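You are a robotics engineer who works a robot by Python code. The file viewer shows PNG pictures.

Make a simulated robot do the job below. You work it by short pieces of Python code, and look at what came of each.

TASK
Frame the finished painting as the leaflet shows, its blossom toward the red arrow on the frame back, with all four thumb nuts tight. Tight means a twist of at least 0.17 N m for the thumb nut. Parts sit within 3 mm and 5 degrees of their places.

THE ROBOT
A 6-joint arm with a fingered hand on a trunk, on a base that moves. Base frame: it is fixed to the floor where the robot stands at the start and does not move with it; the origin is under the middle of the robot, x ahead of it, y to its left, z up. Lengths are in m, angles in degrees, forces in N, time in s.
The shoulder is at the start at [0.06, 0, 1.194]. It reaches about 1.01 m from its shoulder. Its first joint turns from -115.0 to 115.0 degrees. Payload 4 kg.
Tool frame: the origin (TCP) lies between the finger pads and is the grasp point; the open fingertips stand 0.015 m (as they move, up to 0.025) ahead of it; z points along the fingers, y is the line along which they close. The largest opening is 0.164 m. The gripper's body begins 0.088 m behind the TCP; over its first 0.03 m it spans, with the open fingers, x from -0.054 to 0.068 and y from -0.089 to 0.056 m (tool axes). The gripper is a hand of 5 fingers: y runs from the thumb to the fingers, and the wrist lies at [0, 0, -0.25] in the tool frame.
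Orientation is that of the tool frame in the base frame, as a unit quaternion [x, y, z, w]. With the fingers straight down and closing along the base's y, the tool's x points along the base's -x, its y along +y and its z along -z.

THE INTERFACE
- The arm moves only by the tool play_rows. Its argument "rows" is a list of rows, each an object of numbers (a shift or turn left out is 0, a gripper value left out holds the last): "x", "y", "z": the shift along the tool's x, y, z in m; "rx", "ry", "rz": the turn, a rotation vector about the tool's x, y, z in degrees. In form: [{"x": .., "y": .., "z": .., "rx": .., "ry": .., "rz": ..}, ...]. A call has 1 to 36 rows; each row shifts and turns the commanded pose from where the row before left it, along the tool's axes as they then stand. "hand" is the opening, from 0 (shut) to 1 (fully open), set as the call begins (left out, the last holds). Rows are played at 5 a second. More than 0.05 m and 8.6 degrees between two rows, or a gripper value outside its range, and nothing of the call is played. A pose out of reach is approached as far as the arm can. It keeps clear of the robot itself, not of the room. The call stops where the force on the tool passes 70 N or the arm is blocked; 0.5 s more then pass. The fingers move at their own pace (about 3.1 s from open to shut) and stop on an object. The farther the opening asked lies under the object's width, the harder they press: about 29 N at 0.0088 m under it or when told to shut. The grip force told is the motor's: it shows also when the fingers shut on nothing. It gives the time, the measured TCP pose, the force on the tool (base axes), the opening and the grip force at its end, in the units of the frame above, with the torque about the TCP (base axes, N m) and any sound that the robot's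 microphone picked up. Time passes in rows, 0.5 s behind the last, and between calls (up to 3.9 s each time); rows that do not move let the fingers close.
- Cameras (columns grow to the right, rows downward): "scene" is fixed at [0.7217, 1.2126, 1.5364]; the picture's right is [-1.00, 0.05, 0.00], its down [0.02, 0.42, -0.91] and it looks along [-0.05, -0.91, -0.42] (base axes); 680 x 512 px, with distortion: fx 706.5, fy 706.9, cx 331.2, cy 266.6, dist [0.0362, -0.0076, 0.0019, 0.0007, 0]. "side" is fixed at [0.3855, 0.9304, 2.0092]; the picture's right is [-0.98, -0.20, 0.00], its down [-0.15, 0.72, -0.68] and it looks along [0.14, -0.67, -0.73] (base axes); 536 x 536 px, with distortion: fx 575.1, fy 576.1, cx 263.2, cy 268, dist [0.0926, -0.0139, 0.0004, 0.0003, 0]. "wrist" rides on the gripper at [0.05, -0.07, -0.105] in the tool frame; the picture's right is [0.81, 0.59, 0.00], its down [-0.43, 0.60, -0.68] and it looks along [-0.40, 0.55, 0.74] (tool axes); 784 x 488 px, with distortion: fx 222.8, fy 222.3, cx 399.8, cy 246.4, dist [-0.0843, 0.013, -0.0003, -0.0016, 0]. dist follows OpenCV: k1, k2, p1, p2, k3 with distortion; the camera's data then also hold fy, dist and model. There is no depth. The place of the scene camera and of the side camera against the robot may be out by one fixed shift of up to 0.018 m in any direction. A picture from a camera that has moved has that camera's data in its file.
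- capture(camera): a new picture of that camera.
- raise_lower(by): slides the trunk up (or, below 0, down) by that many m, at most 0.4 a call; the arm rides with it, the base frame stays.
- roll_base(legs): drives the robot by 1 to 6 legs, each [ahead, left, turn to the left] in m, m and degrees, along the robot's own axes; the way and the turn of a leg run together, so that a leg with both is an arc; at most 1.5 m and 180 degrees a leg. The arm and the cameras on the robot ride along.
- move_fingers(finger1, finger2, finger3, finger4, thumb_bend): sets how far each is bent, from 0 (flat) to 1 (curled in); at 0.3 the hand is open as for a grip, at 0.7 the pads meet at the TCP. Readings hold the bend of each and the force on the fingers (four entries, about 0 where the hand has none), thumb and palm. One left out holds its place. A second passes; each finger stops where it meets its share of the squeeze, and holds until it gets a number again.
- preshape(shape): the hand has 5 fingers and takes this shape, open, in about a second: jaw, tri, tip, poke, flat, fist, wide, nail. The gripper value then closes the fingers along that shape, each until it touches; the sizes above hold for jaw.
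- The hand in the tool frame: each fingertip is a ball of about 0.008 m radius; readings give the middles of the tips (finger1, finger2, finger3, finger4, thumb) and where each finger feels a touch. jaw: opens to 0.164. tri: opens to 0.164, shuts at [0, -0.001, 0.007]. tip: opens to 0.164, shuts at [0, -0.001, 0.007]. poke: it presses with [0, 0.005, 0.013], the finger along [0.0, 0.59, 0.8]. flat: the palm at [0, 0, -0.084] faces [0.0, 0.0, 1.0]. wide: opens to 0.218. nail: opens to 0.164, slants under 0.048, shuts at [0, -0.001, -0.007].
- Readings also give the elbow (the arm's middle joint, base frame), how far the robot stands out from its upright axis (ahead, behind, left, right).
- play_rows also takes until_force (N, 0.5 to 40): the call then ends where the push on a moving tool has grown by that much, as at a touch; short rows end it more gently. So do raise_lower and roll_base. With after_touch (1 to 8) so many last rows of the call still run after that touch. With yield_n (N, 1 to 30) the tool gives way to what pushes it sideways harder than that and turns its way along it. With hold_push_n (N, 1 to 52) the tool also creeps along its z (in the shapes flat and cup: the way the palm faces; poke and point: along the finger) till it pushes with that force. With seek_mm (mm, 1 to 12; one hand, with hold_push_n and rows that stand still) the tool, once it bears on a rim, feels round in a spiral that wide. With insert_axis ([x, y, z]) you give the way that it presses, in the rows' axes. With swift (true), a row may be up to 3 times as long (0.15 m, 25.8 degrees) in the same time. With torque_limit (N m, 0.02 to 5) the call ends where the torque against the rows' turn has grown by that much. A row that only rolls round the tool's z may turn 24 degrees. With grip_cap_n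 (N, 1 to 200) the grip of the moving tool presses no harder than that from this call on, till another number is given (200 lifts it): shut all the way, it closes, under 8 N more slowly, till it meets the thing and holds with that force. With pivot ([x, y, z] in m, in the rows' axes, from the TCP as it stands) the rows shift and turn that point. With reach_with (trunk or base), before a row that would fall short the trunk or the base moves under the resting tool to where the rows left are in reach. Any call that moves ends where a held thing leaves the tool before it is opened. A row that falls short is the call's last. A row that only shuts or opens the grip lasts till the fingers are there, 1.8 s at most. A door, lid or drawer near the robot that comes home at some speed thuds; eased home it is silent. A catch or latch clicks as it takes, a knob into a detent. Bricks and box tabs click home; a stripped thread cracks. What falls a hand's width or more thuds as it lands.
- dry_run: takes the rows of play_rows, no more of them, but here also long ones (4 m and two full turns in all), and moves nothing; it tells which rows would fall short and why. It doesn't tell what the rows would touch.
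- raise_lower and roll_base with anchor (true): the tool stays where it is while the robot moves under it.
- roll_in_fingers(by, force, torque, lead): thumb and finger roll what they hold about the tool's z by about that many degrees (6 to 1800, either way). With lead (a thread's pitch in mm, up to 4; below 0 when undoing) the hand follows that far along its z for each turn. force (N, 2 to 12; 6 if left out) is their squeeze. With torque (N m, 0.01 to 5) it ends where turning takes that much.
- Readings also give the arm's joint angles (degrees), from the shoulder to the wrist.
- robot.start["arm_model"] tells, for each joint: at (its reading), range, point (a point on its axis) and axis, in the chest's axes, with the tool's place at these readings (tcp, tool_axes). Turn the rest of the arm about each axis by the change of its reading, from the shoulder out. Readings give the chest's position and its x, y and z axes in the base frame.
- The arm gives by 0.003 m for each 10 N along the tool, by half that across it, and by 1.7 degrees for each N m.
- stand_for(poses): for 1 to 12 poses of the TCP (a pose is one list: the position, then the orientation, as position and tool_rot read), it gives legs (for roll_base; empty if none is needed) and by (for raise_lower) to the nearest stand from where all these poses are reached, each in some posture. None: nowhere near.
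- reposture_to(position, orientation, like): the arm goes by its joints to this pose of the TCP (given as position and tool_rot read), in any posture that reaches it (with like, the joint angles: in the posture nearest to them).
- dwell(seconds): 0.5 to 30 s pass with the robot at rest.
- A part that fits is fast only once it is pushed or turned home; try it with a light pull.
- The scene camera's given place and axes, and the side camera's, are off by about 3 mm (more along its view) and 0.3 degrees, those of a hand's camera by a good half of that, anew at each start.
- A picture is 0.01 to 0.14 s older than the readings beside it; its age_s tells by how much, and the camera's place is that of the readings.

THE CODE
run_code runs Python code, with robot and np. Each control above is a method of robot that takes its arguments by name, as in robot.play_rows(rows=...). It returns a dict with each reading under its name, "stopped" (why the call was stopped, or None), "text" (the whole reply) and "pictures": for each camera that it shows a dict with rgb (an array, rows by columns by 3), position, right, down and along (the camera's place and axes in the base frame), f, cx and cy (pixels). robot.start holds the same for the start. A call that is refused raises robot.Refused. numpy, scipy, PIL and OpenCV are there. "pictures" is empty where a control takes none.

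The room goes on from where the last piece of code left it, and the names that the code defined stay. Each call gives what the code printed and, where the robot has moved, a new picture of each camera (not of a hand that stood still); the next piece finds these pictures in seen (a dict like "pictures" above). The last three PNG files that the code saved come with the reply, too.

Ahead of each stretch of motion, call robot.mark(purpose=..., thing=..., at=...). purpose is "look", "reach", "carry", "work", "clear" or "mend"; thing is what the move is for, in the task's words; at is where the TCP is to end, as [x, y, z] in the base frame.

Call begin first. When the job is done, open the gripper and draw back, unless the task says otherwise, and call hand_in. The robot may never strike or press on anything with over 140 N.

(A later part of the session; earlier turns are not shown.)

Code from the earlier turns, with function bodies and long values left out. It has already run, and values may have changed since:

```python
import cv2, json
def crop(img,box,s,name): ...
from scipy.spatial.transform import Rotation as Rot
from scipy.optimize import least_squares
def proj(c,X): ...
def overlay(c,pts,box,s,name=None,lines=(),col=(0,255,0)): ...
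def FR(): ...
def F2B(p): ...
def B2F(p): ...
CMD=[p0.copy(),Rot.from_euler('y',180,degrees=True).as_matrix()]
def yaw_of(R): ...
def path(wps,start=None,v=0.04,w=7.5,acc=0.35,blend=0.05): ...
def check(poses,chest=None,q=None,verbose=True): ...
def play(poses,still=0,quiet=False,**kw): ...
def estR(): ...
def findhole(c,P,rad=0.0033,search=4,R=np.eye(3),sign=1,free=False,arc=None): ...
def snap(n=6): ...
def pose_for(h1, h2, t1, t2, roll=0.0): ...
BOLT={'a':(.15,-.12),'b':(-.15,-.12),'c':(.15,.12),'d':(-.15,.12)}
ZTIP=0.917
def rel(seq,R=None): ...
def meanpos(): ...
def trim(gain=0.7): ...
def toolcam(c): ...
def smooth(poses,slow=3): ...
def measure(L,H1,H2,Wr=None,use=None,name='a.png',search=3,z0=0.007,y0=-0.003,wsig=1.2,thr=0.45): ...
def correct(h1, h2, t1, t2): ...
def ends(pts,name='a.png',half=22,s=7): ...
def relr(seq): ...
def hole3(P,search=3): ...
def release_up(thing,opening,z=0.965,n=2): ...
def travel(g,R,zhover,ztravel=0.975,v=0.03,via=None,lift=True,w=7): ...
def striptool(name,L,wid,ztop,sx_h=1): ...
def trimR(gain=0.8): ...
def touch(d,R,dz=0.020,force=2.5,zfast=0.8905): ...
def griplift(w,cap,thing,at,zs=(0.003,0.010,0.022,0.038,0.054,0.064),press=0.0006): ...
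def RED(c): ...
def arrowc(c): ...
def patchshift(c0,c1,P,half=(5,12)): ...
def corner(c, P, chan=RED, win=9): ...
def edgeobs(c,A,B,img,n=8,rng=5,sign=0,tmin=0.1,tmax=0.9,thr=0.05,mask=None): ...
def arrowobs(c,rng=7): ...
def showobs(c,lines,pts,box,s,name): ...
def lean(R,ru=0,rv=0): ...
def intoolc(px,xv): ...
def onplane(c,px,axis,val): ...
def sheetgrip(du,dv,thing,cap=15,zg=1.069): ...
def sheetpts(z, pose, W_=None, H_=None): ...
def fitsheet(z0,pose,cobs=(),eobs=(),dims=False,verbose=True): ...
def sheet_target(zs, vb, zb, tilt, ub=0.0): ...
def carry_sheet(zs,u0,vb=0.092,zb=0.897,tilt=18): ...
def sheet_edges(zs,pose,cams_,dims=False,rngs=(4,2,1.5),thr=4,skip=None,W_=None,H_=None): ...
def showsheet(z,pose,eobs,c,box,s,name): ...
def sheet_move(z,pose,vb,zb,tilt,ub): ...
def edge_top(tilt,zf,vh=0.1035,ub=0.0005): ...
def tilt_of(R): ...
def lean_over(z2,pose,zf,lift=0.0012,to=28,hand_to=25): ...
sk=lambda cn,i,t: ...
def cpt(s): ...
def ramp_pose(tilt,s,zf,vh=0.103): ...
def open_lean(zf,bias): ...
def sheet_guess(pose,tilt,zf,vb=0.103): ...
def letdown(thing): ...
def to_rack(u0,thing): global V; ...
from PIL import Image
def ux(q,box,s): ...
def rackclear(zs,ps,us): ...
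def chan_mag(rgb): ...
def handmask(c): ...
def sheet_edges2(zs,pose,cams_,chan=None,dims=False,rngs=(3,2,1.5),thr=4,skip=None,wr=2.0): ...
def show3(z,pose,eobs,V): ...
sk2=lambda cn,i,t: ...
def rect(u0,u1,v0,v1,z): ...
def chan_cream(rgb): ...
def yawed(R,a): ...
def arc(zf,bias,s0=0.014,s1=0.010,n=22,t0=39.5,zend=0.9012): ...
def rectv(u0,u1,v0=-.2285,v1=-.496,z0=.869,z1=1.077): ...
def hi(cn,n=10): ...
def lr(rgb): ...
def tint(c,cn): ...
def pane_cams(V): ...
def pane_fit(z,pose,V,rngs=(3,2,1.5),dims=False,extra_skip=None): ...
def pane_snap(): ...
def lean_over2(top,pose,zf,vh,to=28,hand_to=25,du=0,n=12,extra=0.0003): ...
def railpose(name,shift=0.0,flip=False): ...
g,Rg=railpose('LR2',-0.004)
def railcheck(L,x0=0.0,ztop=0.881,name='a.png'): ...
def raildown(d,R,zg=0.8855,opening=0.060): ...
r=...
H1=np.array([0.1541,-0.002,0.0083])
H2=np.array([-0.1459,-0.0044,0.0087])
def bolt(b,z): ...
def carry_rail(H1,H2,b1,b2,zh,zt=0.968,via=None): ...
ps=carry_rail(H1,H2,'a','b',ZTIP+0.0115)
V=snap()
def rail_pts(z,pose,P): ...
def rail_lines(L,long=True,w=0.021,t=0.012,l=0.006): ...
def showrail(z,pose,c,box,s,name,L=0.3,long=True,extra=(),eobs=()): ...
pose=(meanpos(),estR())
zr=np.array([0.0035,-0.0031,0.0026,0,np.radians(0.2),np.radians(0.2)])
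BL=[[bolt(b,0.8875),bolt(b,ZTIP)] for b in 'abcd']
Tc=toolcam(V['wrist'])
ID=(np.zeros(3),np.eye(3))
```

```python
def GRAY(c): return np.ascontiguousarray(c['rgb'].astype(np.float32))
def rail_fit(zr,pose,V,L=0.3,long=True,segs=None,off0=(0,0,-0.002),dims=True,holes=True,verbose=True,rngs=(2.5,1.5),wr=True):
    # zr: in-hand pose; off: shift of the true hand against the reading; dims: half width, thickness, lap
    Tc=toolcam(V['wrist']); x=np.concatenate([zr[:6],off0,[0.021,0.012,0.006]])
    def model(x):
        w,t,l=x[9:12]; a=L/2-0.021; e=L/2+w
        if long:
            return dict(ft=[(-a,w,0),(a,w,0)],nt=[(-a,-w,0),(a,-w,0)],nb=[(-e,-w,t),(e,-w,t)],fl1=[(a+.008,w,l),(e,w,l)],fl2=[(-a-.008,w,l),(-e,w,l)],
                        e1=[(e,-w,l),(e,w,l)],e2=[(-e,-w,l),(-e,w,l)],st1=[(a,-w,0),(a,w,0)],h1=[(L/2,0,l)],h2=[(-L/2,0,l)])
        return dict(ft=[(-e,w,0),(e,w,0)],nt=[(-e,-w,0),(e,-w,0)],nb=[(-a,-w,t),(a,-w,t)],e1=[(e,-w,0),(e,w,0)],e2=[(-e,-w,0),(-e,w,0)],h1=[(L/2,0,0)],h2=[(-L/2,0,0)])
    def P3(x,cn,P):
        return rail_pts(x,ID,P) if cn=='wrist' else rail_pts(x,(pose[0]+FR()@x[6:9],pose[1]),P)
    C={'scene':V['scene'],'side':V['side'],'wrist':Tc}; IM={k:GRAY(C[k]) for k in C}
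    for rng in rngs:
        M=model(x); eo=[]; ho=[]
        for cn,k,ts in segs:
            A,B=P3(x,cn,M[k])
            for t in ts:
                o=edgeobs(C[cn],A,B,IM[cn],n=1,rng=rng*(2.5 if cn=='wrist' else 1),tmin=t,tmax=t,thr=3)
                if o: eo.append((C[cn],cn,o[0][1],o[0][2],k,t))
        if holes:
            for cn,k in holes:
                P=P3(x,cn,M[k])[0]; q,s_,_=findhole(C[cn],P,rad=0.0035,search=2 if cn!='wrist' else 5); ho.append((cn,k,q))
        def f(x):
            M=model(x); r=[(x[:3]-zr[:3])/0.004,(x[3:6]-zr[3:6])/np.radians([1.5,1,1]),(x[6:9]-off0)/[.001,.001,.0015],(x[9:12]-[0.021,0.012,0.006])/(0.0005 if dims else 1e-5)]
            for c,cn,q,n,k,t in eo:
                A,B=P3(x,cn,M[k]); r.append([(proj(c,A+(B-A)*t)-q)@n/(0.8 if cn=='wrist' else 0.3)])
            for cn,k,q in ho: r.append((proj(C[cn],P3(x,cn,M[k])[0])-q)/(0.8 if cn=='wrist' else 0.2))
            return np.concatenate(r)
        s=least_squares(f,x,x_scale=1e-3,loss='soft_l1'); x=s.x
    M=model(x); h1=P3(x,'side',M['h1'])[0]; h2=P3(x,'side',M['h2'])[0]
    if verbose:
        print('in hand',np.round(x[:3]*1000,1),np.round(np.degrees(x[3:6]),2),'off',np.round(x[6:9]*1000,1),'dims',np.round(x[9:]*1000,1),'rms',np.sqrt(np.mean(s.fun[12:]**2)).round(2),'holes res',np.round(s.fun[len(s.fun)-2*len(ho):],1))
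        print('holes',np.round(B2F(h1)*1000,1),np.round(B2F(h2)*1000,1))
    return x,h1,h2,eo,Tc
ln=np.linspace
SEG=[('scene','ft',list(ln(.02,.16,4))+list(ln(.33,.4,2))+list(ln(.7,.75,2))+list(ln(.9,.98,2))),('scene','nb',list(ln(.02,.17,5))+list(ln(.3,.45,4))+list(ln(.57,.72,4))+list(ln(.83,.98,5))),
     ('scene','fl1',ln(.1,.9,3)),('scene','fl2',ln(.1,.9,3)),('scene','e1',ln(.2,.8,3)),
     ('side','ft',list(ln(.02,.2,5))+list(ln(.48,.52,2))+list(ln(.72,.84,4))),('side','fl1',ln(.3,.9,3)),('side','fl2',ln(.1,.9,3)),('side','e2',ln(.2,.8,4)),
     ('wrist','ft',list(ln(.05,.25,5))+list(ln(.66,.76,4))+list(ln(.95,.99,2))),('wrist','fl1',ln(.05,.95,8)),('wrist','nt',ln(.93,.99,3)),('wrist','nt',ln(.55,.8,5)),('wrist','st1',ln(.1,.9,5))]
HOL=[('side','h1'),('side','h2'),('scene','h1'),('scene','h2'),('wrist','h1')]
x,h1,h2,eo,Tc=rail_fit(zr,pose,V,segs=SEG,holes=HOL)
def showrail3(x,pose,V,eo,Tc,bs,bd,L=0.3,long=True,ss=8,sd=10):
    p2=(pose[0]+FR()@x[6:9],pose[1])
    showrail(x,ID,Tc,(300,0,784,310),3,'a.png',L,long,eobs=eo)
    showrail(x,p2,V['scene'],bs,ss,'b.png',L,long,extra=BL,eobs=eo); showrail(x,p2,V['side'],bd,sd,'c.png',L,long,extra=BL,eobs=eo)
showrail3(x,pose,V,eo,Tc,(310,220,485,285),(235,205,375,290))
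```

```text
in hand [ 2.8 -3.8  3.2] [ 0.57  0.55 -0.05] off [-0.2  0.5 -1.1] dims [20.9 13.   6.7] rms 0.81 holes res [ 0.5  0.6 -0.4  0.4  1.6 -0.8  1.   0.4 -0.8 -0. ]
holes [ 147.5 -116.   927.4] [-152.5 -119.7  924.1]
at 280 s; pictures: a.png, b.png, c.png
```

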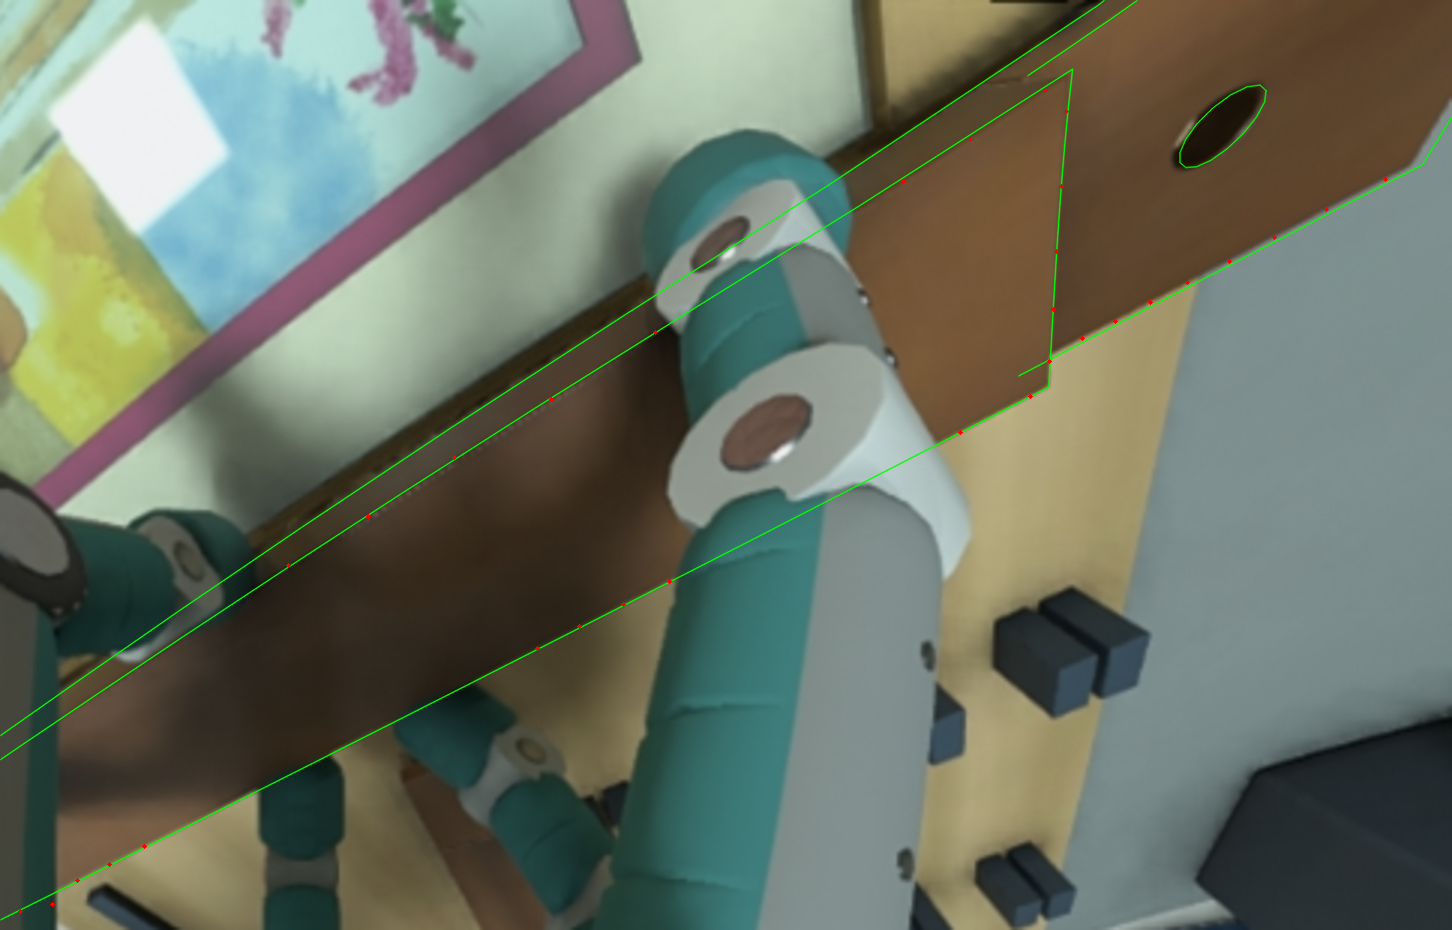

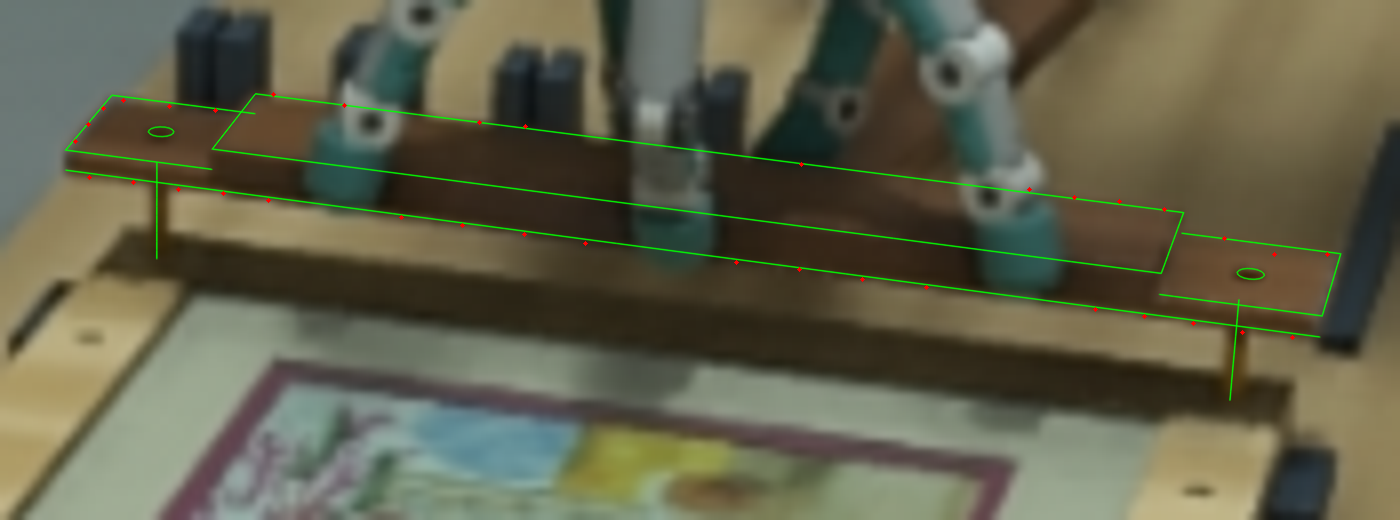

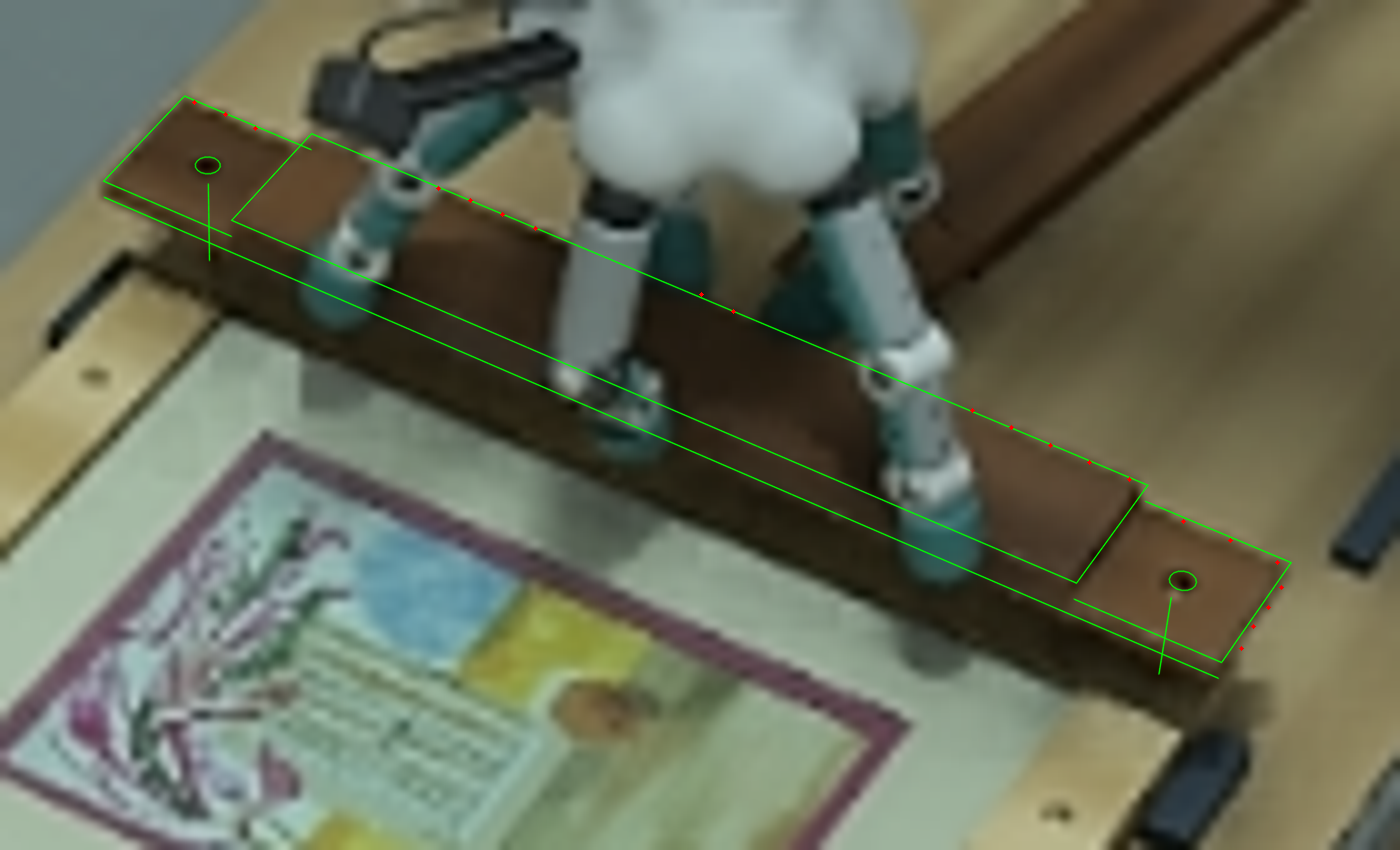

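```python
def fixpose(h1,h2,b1,b2,zh,extra=(0,0,0),dp=(0,0,0)):
    p,R=correct(h1,h2,bolt(b1,zh),bolt(b2,zh)); R=Rot.from_rotvec(FR()@np.radians(np.array(extra,float))).as_matrix()@R
    return p+FR()@np.array(dp)/1000,R
p,R=fixpose(h1,h2,'a','b',0.9262,extra=(0,0.2,0))
play(path([(p,R)],v=0.002,w=0.45,acc=0.7),still=1)
def rsnap(n=6):
    V=snap(); V['scene']=hi('scene',n); V['side']=hi('side',n); return V
V=rsnap(); pose=(meanpos(),estR())
x,h1,h2,eo,Tc=rail_fit(x,pose,V,segs=SEG,holes=HOL,off0=(0,0,-0.001))
showrail3(x,pose,V,eo,Tc,(310,220,485,285),(235,205,375,290))
```

```text
shift [ 2.6 -2.1  0.5] turn [-0.    0.63 -0.71]
t 281.4 stop None | F-frame [  -1.5 -124.8  938.6] yaw -90.10 z [-0.0102  0.0002 -0.9999] | err [ 0.7 -0.2  1.3] [ 0.28 -0.2  -0.01] 
   f [ 0.2  0.3 -1.8] tq [-0.011  0.028  0.   ] w 0.0445 g 16.5 ff [1.7, 11.1, 8.8, 1.7, 16.6, 0.0] q [21.9, 48.1, 0.0, 107.5, -0.2, 25.0, 89.1]
   > touch: [[0.0885, -0.0245, 0.002], [0.0159, 0.0178, 0.0062], [-0.0168, 0.0187, 0.0058], [-0.0893, -0.0242, 0.0028], [-0.0005, -0.0242, 0.0068]]
   > joints allow a turn about the tool's z of: [80.0, -260.0]
in hand [ 3.  -3.7  3.2] [ 0.64  0.46 -0.  ] off [-1.1  0.4 -2.2] dims [20.9 13.   6.7] rms 0.94 holes res [-0.2  0.9  0.3  0.1  1.  -0.6  1.4  0.8 -1.1  0.2]
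holes [ 150.2 -120.4  925. ] [-149.8 -119.5  926. ]
at 281 s; pictures: scene, wrist, side, a.png, b.png, c.png
```

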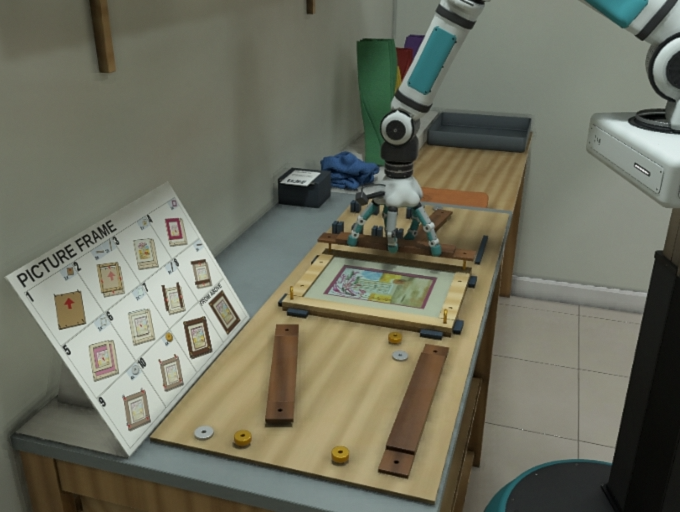

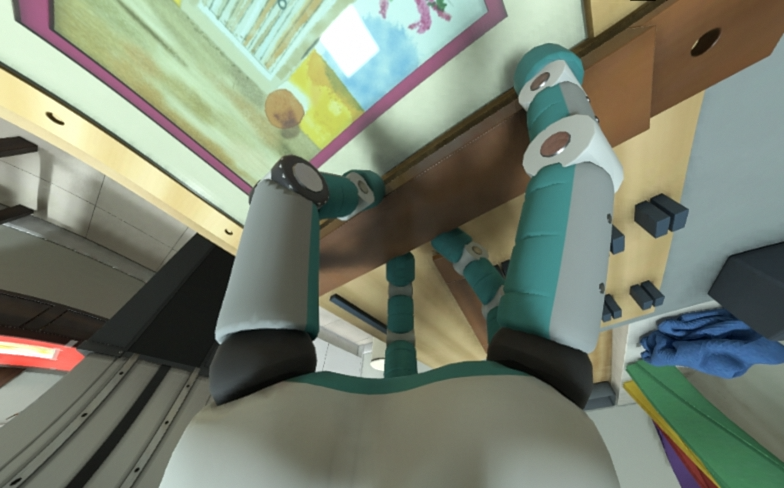

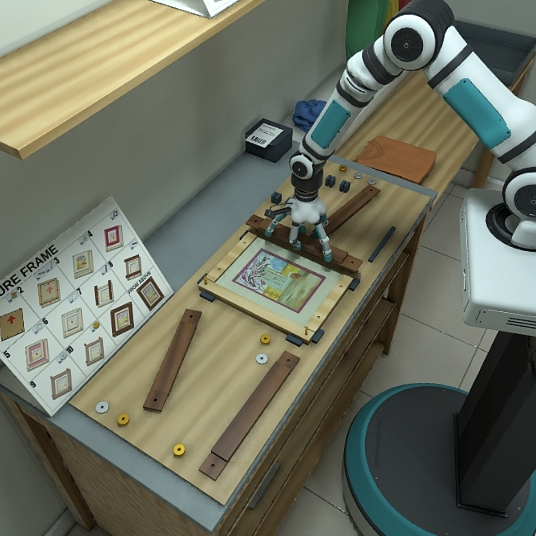

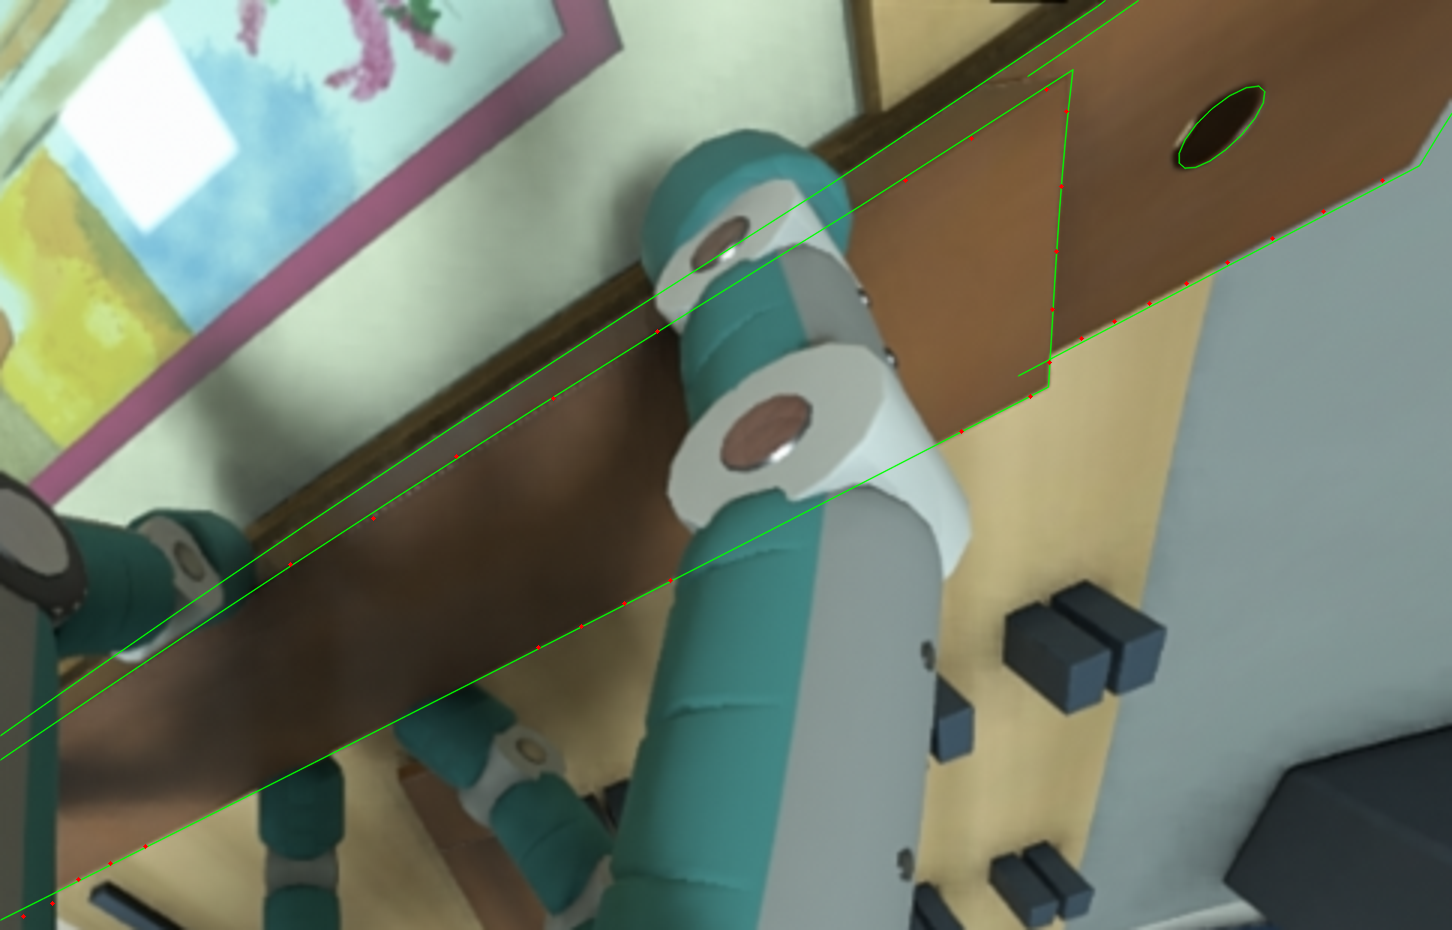

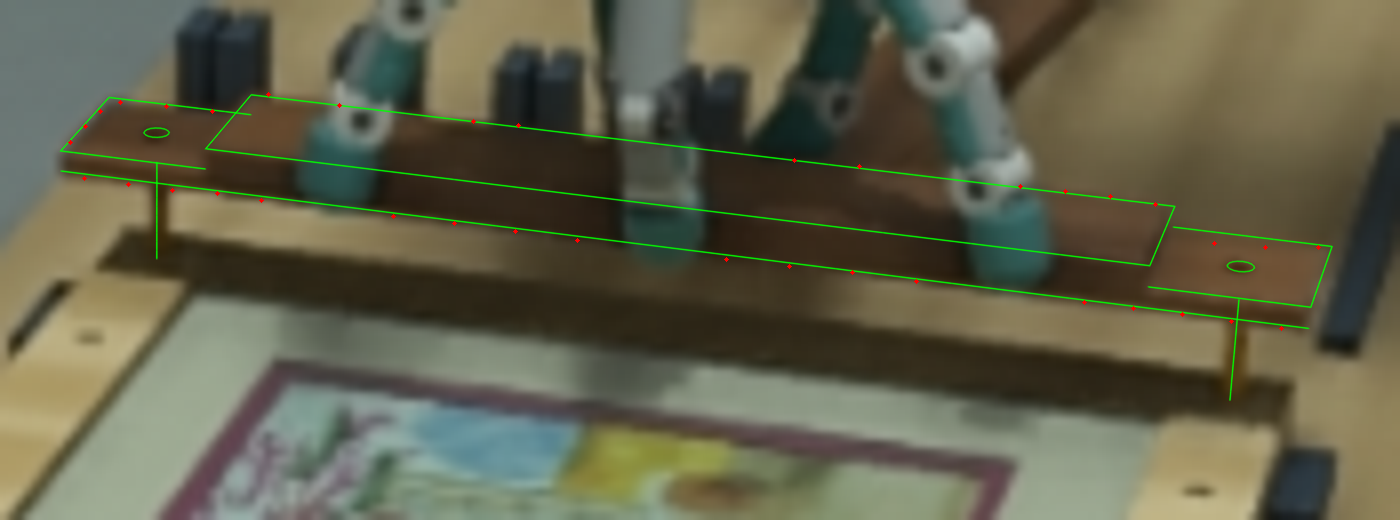

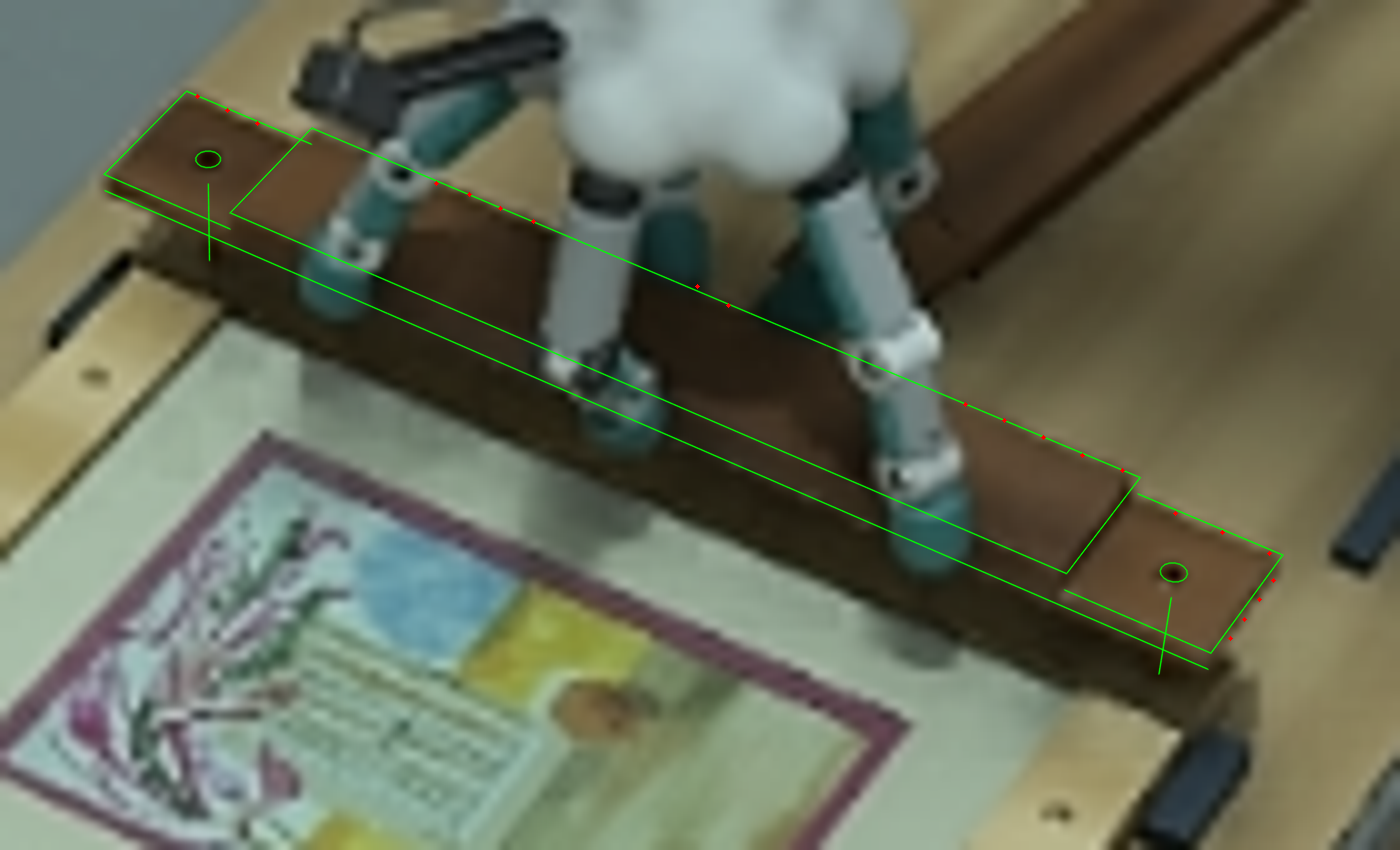

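```python
r=play(rel([(0,0,-1.5),(0,0,-3.5),(0,0,-6),(0,0,-8.5),(0,0,-11)]),until_force=5)
V=rsnap(3); pose=(meanpos(),estR())
crop(V['wrist']['rgb'],(620,0,784,130),5,'a.png'); crop(V['side']['rgb'],(235,205,375,290),9,'b.png'); crop(V['scene']['rgb'],(310,220,485,285),7,'c.png')
```

```text
t 282.7 stop None | F-frame [  -2.1 -124.4  926.1] yaw -90.10 z [-0.0102  0.0002 -0.9999] | err [ 0.1  0.2 -0.2] [ 0.28 -0.2  -0.01] 
   f [-0.5 -0.5 -1.6] tq [ 0.013 -0.006  0.   ] w 0.0445 g 15.9 ff [1.8, 11.2, 8.9, 1.5, 16.6, 0.0] q [22.0, 49.6, 0.0, 106.9, -0.3, 24.1, 89.0]
   > touch: [[0.0888, -0.0236, 0.001], [0.0157, 0.0179, 0.0056], [-0.0164, 0.0181, 0.0055], [-0.09, -0.0236, 0.0038], [0.0002, -0.024, 0.0055]]
   > joints allow a turn about the tool's z of: [80.0, -260.0]
at 283 s; pictures: scene, wrist, side, a.png, b.png, c.png
```

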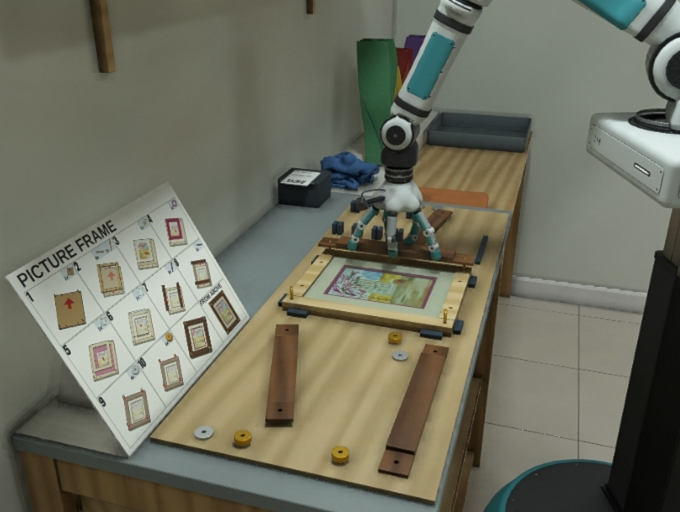

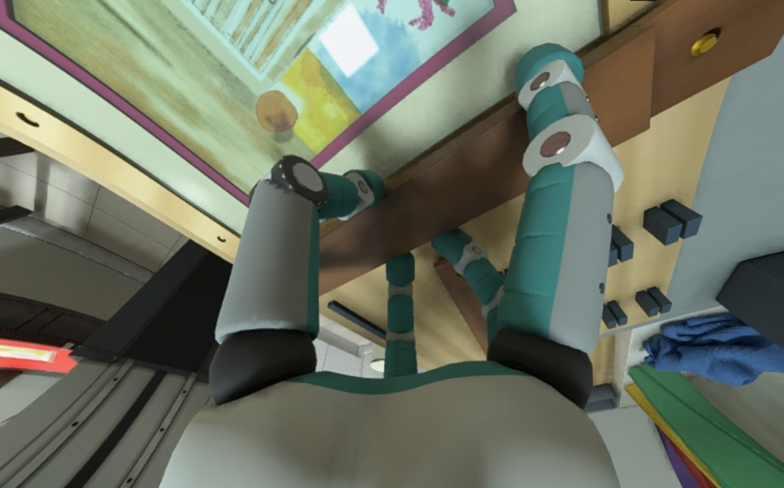

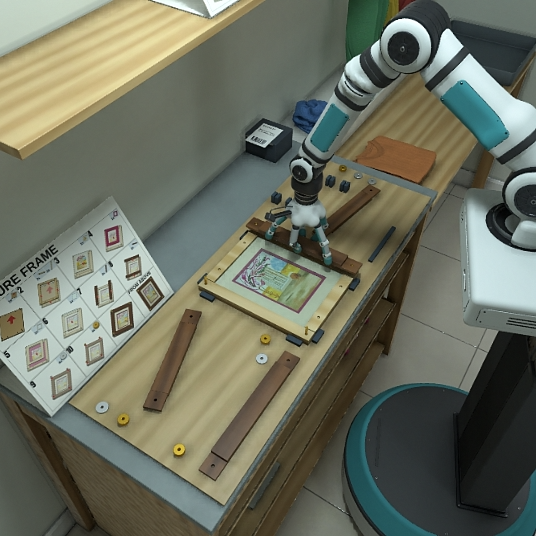

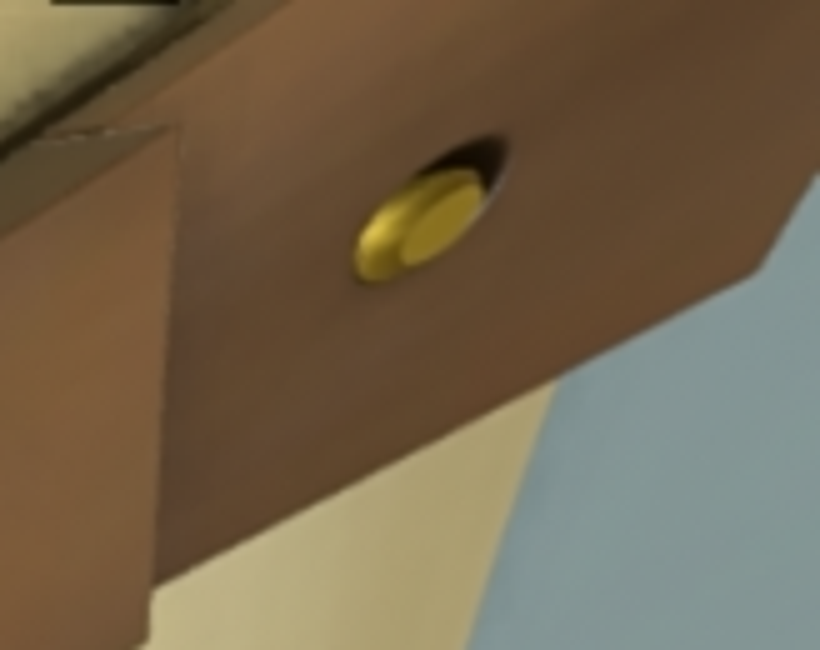

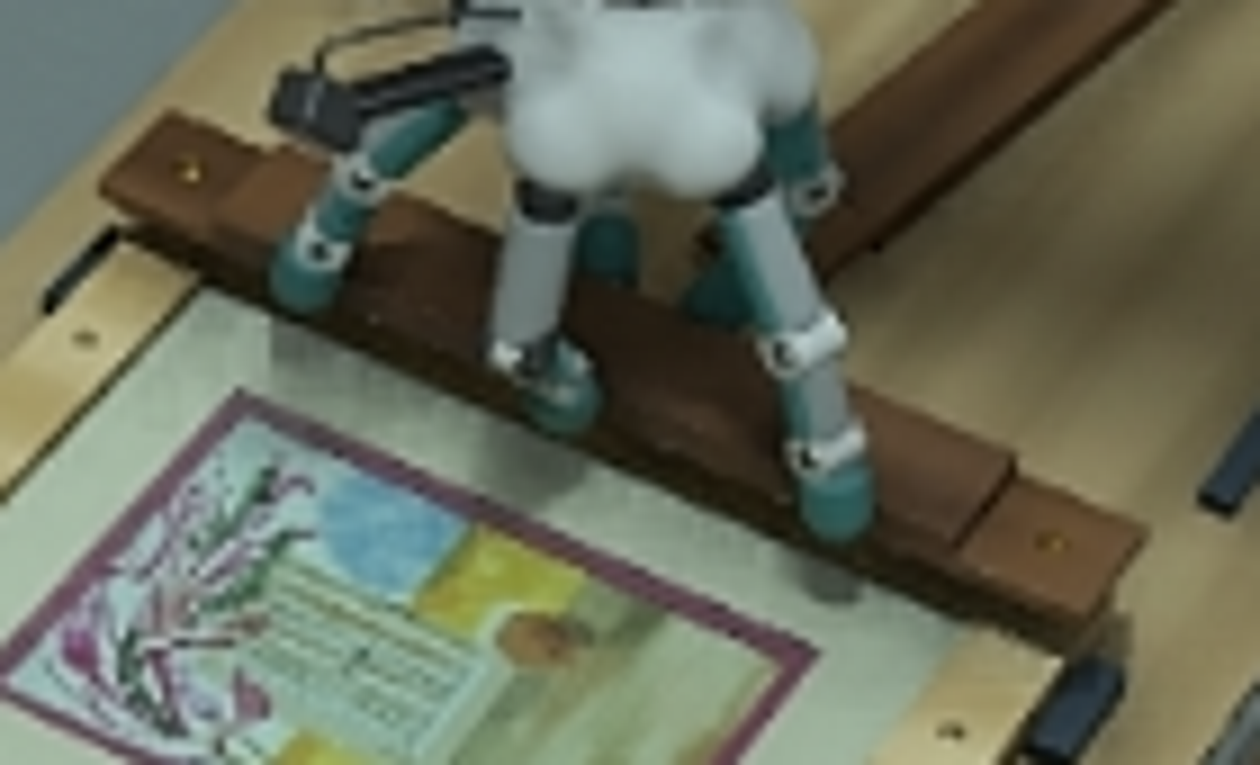

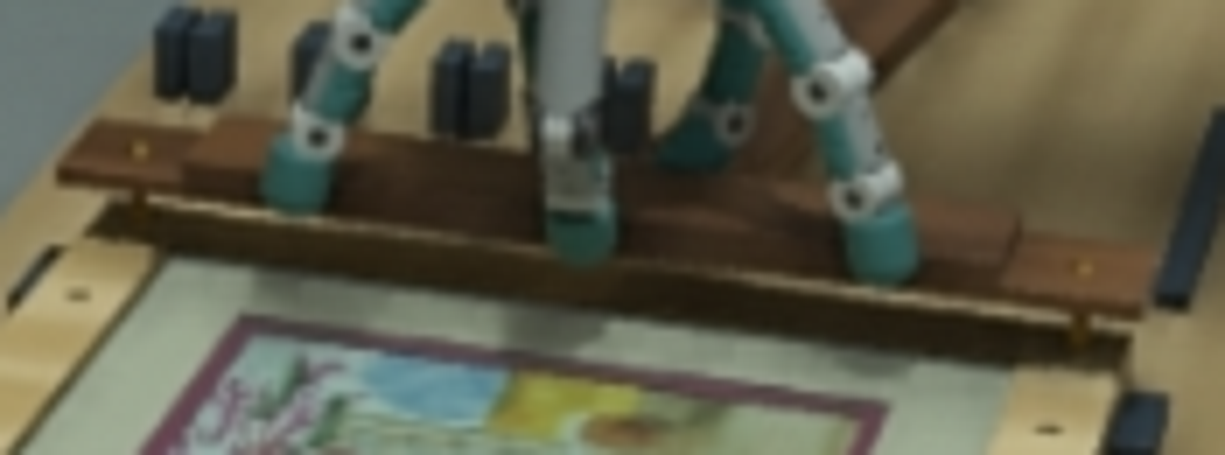

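```python
r=play(rel([(0,0,-z) for z in (3,7,11,14.5,17,19,20.5,22,23.5)]),until_force=6)
V=rsnap(3); pose=(meanpos(),estR())
crop(V['wrist']['rgb'],(560,0,784,160),5,'a.png'); crop(V['side']['rgb'],(235,205,375,290),9,'b.png'); crop(V['scene']['rgb'],(310,220,485,285),7,'c.png')
```

```text
t 283.8 stop stopped in row 3: the force on the tool changed by as much as was asked; the commanded pose now lies on the row's line, as far along as the tool got | F-frame [  -1.9 -124.8  923.8] yaw -90.10 z [-0.0102  0.0002 -0.9999] | err [ 0.4 -0.2 21. ] [ 0.28 -0.2  -0.01] 
   f [-0.8 -0.7  1.1] tq [-0.015 -0.016  0.02 ] w 0.0445 g 16.6 ff [1.8, 11.0, 9.5, 1.5, 16.7, 0.1] q [22.0, 50.0, 0.0, 106.7, -0.3, 23.8, 89.0]
   > touch: [[0.0889, -0.0236, 0.0023], [0.0171, 0.0179, 0.006], [-0.0174, 0.0185, 0.0056], [-0.0892, -0.0238, 0.0042], [-0.0002, -0.0237, 0.006]]
   > joints allow a turn about the tool's z of: [80.0, -260.0]
   > stopped in row 3: the force on the tool changed by as much as was asked; the commanded pose now lies on the row's line, as far along as the tool got
at 284 s; pictures: scene, wrist, side, a.png, b.png, c.png
```

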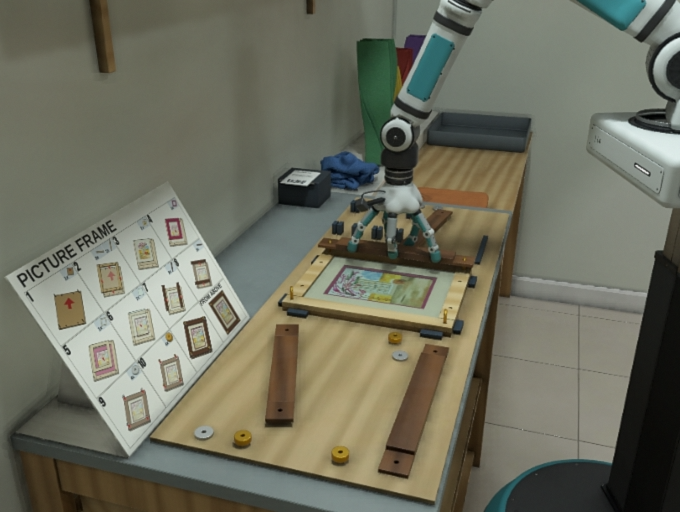

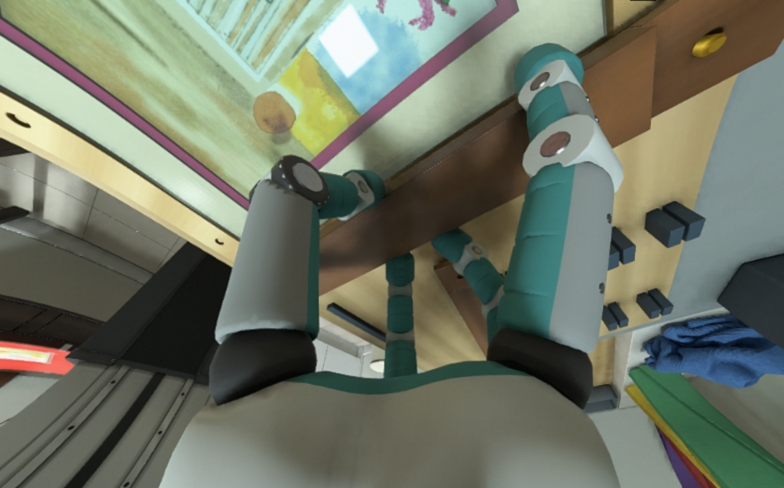

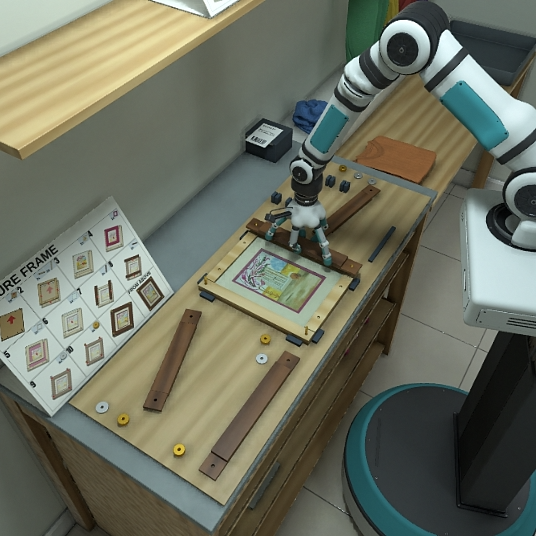

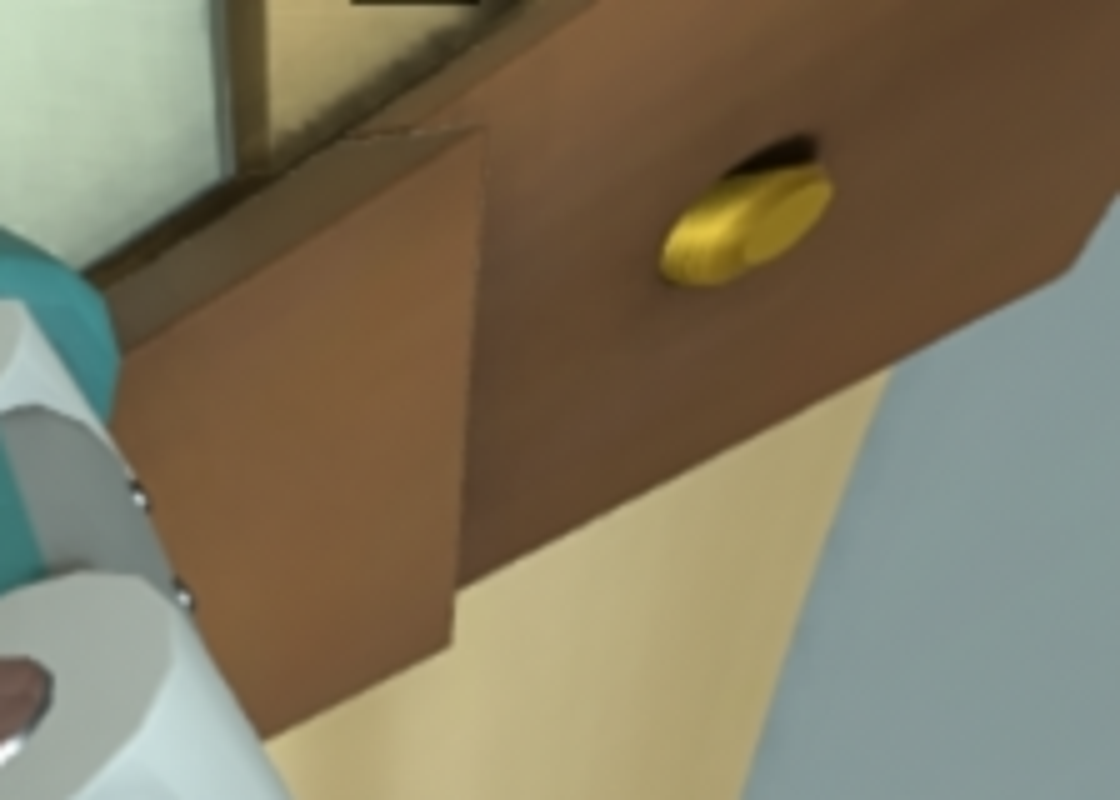

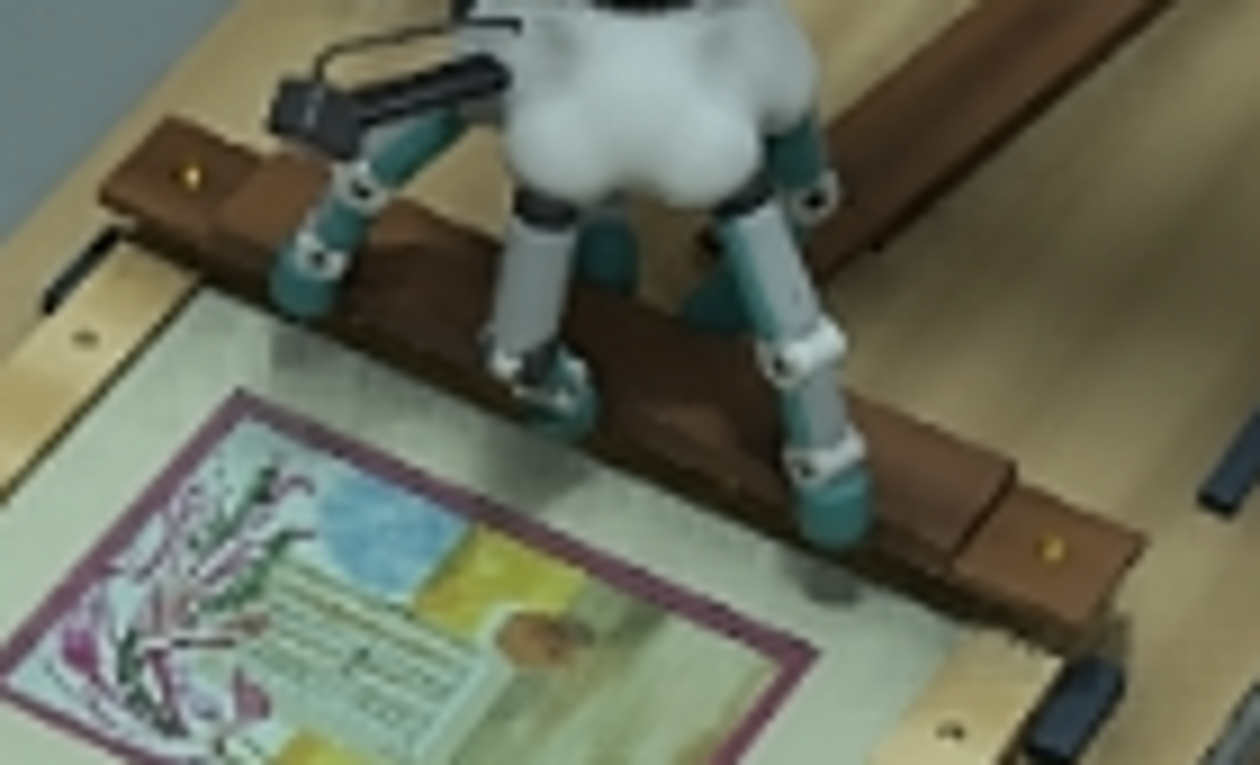

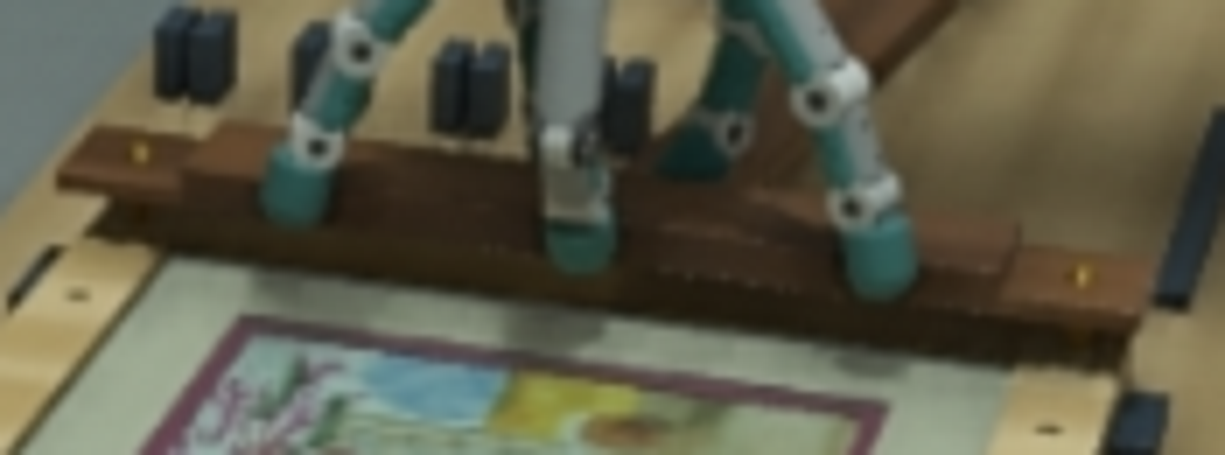

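```python
CMD[0]=meanpos(); CMD[1]=estR()
r=play(rel([(-0.5,-0.6,-0.5),(-0.7,-0.9,-2),(-0.7,-0.9,-4),(-0.6,-0.8,-7),(-0.6,-0.8,-10.5),(-0.6,-0.8,-13.5),(-0.6,-0.8,-16),(-0.6,-0.8,-18),(-0.6,-0.8,-20),(-0.6,-0.8,-22)]),until_force=12)
V=rsnap(3); pose=(meanpos(),estR())
crop(V['wrist']['rgb'],(560,0,784,160),5,'a.png'); crop(V['side']['rgb'],(235,205,375,290),9,'b.png'); crop(V['scene']['rgb'],(310,220,485,285),7,'c.png')
```

```text
t 285.4 stop stopped in row 5: the force on the tool changed by as much as was asked; the commanded pose now lies on the row's line, as far along as the tool got | F-frame [  -4.2 -124.   922.5] yaw -90.10 z [-0.0102  0.0002 -0.9999] | err [-1.8  1.5 21. ] [ 0.07 -0.    0.03] 
   f [-0.9  1.4  1.1] tq [ 0.016 -0.015  0.07 ] w 0.0454 g 16.1 ff [1.3, 8.2, 7.2, 1.0, 14.4, 0.0] q [22.0, 50.1, 0.0, 106.7, -0.2, 23.7, 89.0]
   > touch: [[0.089, -0.0232, 0.0015], [0.0153, 0.0176, 0.006], [-0.0155, 0.0177, 0.0047], [-0.0889, -0.0236, 0.0024], [-0.0001, -0.0239, 0.0052]]
   > joints allow a turn about the tool's z of: [80.0, -260.0]
   > stopped in row 5: the force on the tool changed by as much as was asked; the commanded pose now lies on the row's line, as far along as the tool got
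at 285 s; pictures: scene, wrist, side, a.png, b.png, c.png
```

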